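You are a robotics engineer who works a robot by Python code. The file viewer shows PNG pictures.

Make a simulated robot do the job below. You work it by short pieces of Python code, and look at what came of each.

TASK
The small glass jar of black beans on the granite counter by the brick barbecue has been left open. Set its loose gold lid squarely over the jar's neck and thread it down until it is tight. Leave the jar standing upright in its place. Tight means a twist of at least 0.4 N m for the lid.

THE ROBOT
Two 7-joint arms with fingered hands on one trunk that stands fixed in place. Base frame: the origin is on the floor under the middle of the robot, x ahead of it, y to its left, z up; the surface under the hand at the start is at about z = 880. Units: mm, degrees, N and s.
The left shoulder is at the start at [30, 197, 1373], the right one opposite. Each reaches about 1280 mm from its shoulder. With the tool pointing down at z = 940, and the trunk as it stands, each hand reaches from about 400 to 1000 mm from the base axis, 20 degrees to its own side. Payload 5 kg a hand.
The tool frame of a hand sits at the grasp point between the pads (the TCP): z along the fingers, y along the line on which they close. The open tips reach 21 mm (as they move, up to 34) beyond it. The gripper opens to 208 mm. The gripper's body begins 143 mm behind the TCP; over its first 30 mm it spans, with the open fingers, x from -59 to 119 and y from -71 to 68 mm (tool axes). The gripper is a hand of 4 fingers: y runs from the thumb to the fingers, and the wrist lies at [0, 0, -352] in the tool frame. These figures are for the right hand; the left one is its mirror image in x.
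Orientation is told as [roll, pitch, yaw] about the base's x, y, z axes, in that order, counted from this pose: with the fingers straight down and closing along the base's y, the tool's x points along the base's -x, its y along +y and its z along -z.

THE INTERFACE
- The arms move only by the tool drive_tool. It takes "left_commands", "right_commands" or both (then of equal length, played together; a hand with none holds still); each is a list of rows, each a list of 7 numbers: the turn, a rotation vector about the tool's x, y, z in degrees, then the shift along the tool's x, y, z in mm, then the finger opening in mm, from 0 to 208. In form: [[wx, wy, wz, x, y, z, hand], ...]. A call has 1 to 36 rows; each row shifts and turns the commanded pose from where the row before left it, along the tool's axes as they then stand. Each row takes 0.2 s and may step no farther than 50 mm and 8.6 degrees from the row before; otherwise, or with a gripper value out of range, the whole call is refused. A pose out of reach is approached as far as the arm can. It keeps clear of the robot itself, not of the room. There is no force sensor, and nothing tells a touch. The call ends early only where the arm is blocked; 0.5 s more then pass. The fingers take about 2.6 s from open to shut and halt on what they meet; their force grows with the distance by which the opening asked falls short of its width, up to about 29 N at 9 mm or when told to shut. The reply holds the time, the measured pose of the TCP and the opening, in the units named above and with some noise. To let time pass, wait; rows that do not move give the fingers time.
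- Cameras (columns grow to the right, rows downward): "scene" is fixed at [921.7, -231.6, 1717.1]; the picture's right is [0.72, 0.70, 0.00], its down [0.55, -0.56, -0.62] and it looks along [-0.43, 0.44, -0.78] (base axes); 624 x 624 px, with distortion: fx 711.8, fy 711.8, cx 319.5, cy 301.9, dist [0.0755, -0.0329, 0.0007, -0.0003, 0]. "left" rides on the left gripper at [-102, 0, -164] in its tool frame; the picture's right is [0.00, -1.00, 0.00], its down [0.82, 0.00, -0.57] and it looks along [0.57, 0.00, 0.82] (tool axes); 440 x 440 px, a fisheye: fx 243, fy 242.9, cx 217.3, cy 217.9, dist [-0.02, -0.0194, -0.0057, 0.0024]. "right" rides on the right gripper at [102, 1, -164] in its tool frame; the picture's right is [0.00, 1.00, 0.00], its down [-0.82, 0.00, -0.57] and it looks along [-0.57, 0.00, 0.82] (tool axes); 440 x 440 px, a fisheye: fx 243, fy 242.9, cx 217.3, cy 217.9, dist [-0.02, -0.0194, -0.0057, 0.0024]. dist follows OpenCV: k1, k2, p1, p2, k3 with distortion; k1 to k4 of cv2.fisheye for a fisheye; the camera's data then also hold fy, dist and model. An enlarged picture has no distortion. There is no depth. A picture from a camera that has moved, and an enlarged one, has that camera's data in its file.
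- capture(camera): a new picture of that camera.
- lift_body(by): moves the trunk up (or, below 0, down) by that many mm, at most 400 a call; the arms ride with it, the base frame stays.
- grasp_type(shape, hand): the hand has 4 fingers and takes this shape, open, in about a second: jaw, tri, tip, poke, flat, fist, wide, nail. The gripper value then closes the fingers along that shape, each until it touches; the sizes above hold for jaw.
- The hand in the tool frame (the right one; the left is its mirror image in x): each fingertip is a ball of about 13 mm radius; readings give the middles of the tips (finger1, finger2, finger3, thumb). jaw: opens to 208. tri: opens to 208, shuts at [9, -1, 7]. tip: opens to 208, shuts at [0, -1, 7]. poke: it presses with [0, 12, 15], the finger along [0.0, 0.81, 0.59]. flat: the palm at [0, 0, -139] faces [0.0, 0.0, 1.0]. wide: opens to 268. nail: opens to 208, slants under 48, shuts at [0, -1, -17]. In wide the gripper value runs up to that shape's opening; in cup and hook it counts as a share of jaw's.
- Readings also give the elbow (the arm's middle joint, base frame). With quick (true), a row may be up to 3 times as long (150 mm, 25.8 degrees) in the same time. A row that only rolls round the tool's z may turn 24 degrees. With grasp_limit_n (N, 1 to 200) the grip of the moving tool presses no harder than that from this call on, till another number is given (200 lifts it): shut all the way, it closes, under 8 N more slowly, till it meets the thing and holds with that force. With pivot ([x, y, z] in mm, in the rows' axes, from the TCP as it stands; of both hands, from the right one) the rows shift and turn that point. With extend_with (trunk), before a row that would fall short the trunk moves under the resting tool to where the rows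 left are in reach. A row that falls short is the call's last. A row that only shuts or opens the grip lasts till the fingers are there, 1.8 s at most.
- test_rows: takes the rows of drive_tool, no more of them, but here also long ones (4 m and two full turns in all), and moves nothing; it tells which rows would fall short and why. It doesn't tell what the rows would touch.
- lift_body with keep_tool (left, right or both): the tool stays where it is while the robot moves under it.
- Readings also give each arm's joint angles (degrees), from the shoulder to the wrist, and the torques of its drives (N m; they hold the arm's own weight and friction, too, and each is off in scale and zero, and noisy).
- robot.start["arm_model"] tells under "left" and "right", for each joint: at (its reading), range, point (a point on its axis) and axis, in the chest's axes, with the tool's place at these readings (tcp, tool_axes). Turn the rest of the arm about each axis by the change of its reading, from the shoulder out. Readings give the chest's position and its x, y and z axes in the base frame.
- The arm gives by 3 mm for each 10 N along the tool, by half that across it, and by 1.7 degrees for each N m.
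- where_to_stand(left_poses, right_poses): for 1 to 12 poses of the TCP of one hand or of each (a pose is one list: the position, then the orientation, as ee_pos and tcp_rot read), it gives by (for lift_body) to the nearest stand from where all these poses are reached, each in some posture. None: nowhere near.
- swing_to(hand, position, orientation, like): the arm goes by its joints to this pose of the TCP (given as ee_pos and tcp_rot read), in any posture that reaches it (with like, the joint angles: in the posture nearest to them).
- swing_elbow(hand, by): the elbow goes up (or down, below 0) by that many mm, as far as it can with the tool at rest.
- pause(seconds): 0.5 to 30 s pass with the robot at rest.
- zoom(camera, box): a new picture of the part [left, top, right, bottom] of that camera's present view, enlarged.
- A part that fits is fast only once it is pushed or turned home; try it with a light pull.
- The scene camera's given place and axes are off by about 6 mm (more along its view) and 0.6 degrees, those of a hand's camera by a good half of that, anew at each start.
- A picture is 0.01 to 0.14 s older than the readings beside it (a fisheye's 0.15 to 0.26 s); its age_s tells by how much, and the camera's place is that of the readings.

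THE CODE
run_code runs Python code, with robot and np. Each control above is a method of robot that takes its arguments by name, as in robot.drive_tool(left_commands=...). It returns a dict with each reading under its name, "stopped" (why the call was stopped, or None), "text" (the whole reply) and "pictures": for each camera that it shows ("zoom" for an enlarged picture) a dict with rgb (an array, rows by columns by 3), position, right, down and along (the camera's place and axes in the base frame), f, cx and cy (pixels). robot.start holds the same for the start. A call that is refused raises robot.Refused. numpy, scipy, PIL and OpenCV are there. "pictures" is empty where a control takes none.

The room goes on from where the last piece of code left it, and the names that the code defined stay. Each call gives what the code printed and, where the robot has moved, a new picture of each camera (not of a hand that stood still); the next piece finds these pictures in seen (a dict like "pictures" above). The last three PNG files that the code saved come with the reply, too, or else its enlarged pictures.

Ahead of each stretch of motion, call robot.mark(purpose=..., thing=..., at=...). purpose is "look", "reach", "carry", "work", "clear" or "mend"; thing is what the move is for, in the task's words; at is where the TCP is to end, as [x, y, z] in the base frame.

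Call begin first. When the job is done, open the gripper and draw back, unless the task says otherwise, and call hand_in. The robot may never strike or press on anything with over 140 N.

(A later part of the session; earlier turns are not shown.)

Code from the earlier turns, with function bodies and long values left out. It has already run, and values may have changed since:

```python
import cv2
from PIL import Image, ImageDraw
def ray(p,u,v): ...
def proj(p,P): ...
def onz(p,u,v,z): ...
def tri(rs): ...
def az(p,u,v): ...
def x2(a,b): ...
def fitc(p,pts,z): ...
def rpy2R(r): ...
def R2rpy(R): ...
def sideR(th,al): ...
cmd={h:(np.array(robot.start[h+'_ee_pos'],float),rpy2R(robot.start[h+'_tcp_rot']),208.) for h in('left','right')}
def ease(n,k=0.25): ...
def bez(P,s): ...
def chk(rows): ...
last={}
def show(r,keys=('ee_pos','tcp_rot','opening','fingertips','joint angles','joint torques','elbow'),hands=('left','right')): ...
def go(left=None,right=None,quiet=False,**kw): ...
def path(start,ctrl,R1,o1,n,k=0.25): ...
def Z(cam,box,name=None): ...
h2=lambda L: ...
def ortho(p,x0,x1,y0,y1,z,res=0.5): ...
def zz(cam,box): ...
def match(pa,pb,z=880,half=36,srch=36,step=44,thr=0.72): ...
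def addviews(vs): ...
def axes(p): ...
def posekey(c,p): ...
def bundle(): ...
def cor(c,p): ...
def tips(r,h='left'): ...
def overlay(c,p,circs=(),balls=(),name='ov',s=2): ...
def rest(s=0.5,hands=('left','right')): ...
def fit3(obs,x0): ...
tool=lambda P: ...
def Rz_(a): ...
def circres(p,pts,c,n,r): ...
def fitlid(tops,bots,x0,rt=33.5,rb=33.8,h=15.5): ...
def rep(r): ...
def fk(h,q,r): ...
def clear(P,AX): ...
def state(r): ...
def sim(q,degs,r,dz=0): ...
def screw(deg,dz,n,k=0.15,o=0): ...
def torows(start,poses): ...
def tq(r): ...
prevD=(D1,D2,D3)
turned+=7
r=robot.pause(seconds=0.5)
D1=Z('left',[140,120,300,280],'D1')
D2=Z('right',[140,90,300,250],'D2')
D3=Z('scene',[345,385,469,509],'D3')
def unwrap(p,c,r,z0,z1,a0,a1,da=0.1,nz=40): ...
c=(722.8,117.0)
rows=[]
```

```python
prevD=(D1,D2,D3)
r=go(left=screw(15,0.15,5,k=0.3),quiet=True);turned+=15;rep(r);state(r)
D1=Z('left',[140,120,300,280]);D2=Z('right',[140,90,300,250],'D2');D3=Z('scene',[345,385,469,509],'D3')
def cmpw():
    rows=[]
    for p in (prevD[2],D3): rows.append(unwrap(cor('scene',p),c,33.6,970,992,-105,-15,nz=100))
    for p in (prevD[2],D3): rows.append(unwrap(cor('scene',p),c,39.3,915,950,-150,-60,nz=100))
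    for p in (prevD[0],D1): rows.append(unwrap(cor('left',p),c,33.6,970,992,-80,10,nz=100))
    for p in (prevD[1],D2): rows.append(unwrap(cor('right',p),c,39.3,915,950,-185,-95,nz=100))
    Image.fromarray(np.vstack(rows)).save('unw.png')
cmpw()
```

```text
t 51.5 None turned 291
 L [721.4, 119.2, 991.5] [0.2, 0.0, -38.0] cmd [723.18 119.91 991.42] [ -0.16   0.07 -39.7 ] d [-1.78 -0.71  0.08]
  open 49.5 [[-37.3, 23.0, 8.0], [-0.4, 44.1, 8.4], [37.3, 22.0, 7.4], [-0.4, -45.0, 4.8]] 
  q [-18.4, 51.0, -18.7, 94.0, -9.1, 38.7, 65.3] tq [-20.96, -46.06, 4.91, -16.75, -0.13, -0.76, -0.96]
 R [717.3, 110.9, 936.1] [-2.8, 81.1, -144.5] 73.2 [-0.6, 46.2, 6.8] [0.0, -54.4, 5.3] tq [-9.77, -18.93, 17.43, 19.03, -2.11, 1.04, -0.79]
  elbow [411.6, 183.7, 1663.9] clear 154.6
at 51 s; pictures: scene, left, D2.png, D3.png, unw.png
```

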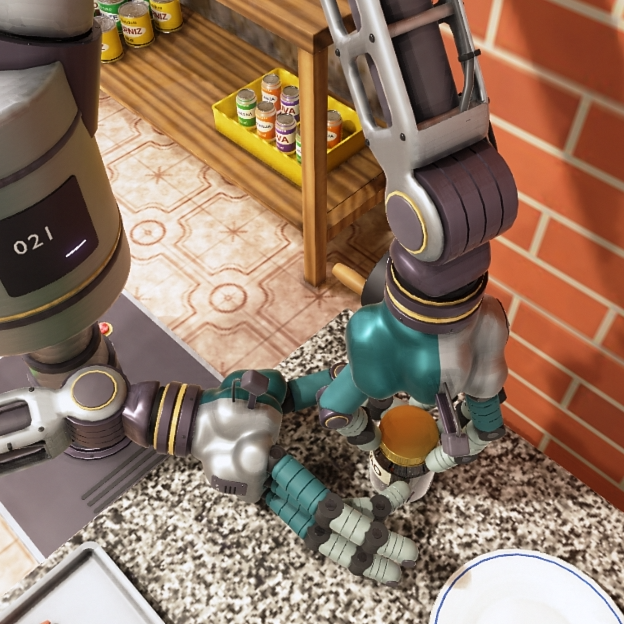

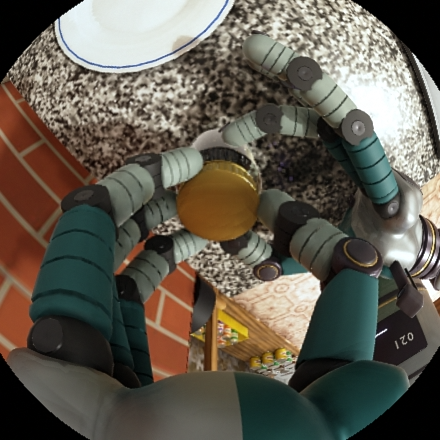

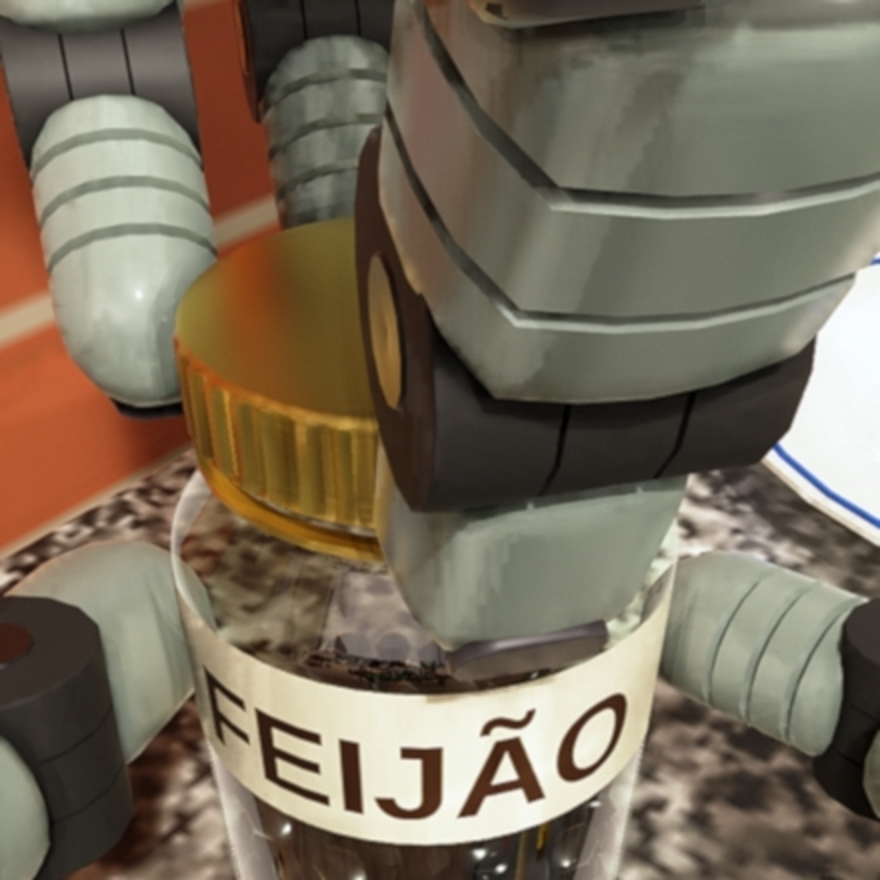

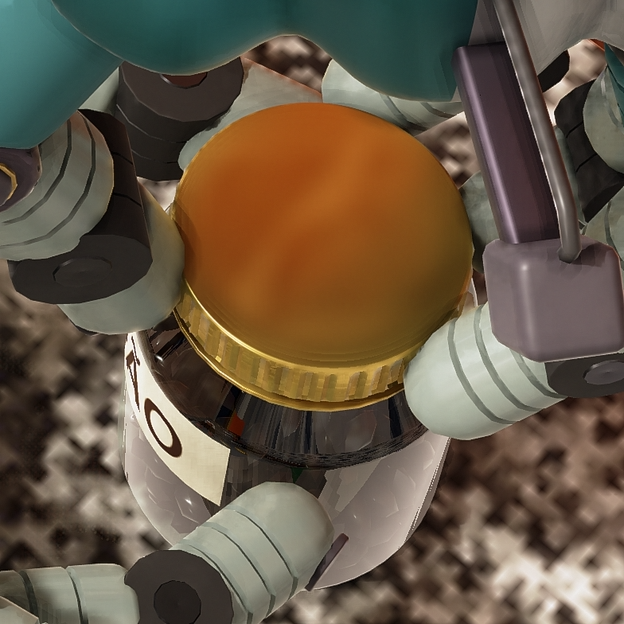

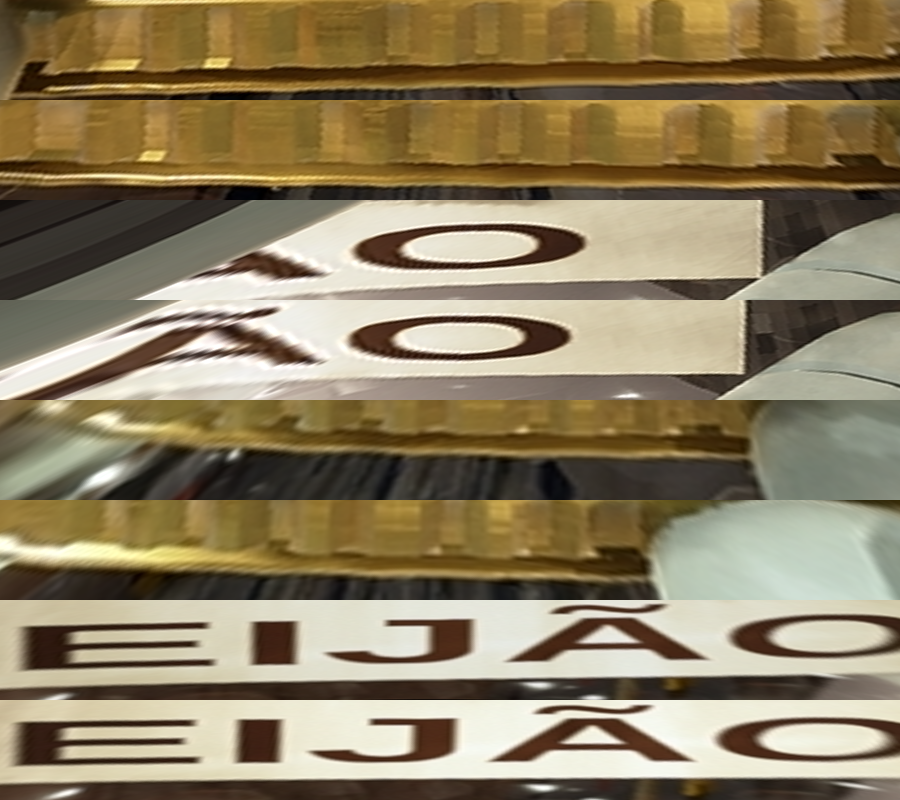

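```python
p,R,_=cmd['left'];pr_,Rr,_=cmd['right']
endL=p+[-20,0,140];endR=pr_-160*Rr[:,2]+[0,0,20]
robot.mark(purpose='clear',thing='gold lid and jar (let go and draw back)',at=endL.round(1).tolist())
r=go(left=[(p,R,96)],quiet=True);rep(r)
assert min(t[1] for t in r['left_fingertips'][:3])>50
pl=path(cmd['left'],[p+[0,0,90],endL],R,96,12,k=0.35)
pr=[(pr_,Rr,125)]*7+path(cmd['right'],[pr_-90*Rr[:,2],endR],Rr,125,12,k=0.35)
pl+=[pl[-1]]*(len(pr)-len(pl))
r=go(pl,pr,quiet=True);rep(r);state(r)
F1=Z('scene',[345,385,469,509],'F1');F2=Z('right',[165,85,275,195],'F2');F3=Z('left',[160,50,300,190],'F3')
```

```text
t 53.2 None turned 291
 L [723.2, 119.0, 990.8] [-0.3, 0.1, -39.5] cmd [723.18 119.91 991.42] [ -0.16   0.07 -39.7 ] d [ 0.02 -0.91 -0.62]
  open 97.7 [[-36.6, 59.8, 8.1], [0.2, 62.5, 8.2], [36.8, 61.7, 7.9], [0.7, -65.0, 4.5]] 
  q [-17.8, 51.0, -18.0, 93.7, -9.3, 39.2, 63.9] tq [-18.51, -45.41, 2.95, -16.76, -0.08, -0.03, -0.08]
 R [715.4, 110.8, 937.7] [-0.9, 81.2, -141.4] 73.0 [-0.6, 46.2, 6.8] [0.8, -53.0, 6.3] tq [-12.19, -19.54, 18.28, 17.9, -2.2, 0.79, -0.31]
t 58.1 None turned 291
 L [702.2, 117.2, 1129.8] [-0.3, 0.1, -39.5] cmd [ 703.18  119.91 1131.42] [ -0.16   0.07 -39.7 ] d [-0.98 -2.71 -1.62]
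  open 97.2 [[-36.6, 59.8, 8.1], [0.8, 60.6, 7.9], [36.8, 61.7, 7.9], [0.7, -65.0, 4.5]] 
  q [-23.3, 39.3, -19.5, 95.5, -9.9, 50.0, 64.8] tq [-16.77, -40.28, 3.73, -19.18, -0.02, -0.18, -0.13]
 R [593.8, 7.8, 983.1] [-2.7, 81.1, -143.0] 125.5 [-0.5, 74.8, 9.1] [0.1, -77.7, 6.2] tq [-8.18, -18.58, 18.63, 20.75, -2.7, -0.02, -0.47]
  elbow [342.5, 203.7, 1736.7] clear 153.6
at 58 s; pictures: scene, right, left, F1.png, F2.png, F3.png
```

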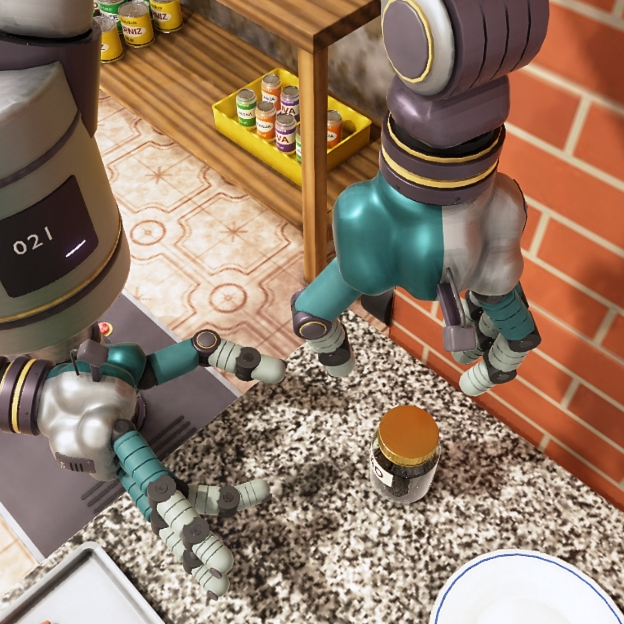

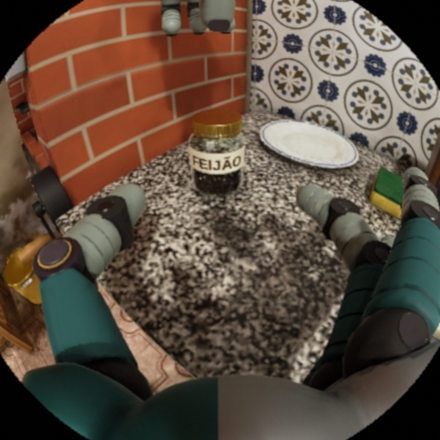

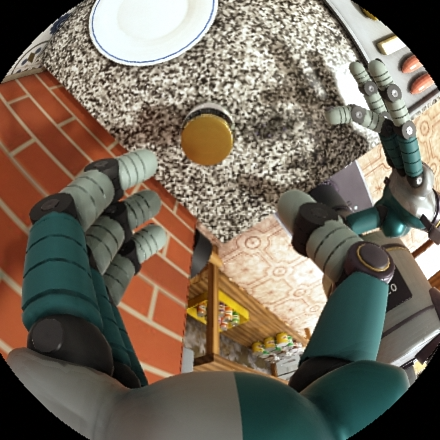

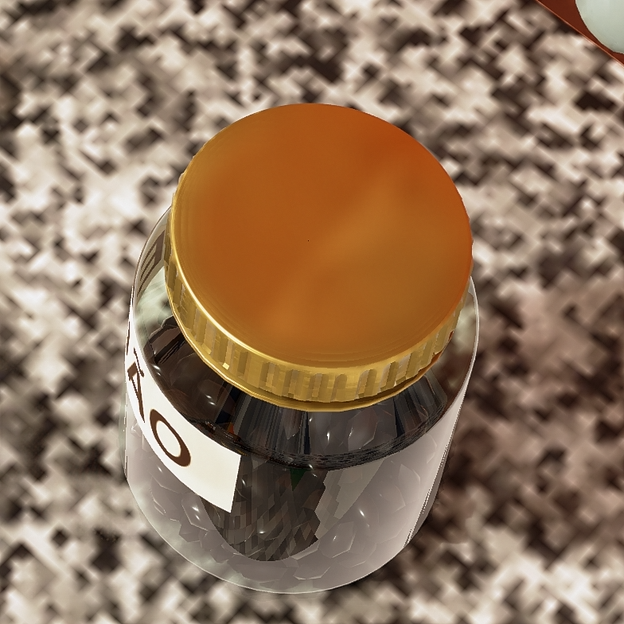

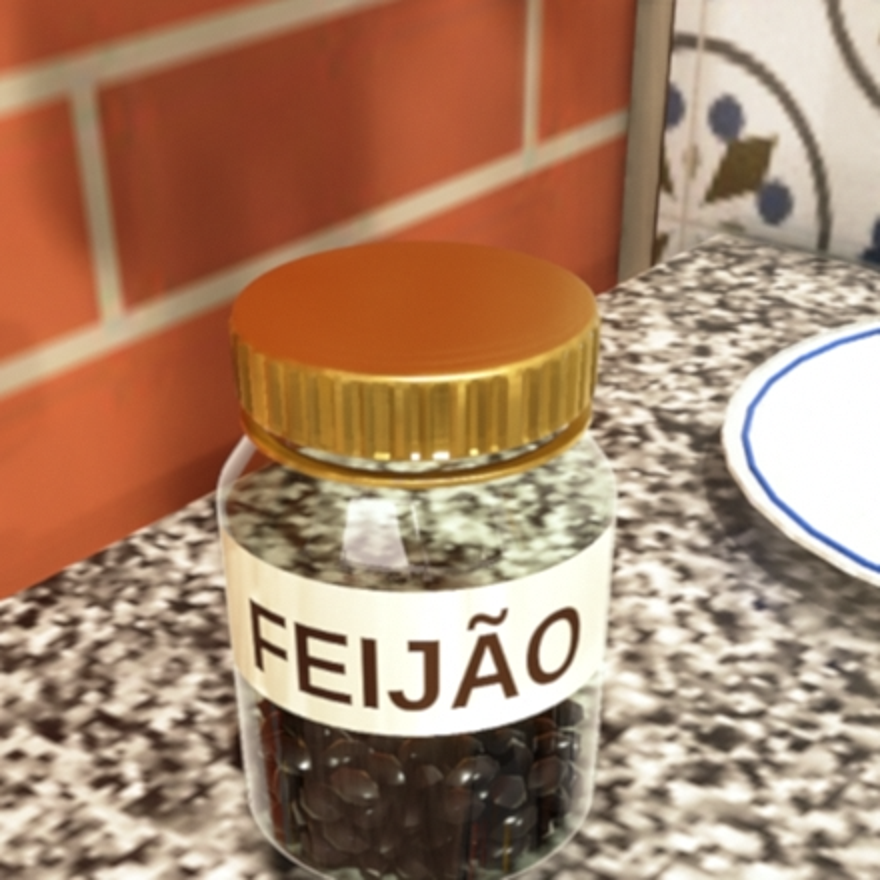

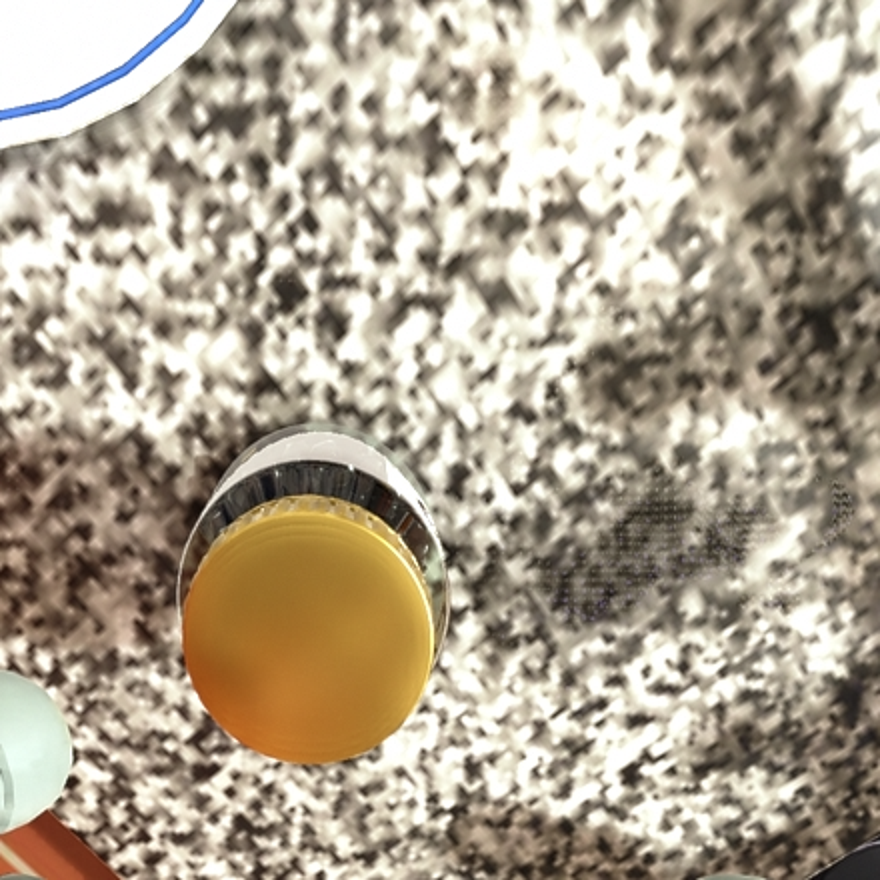

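Request:
hand_in()

```text
Handed in.
```

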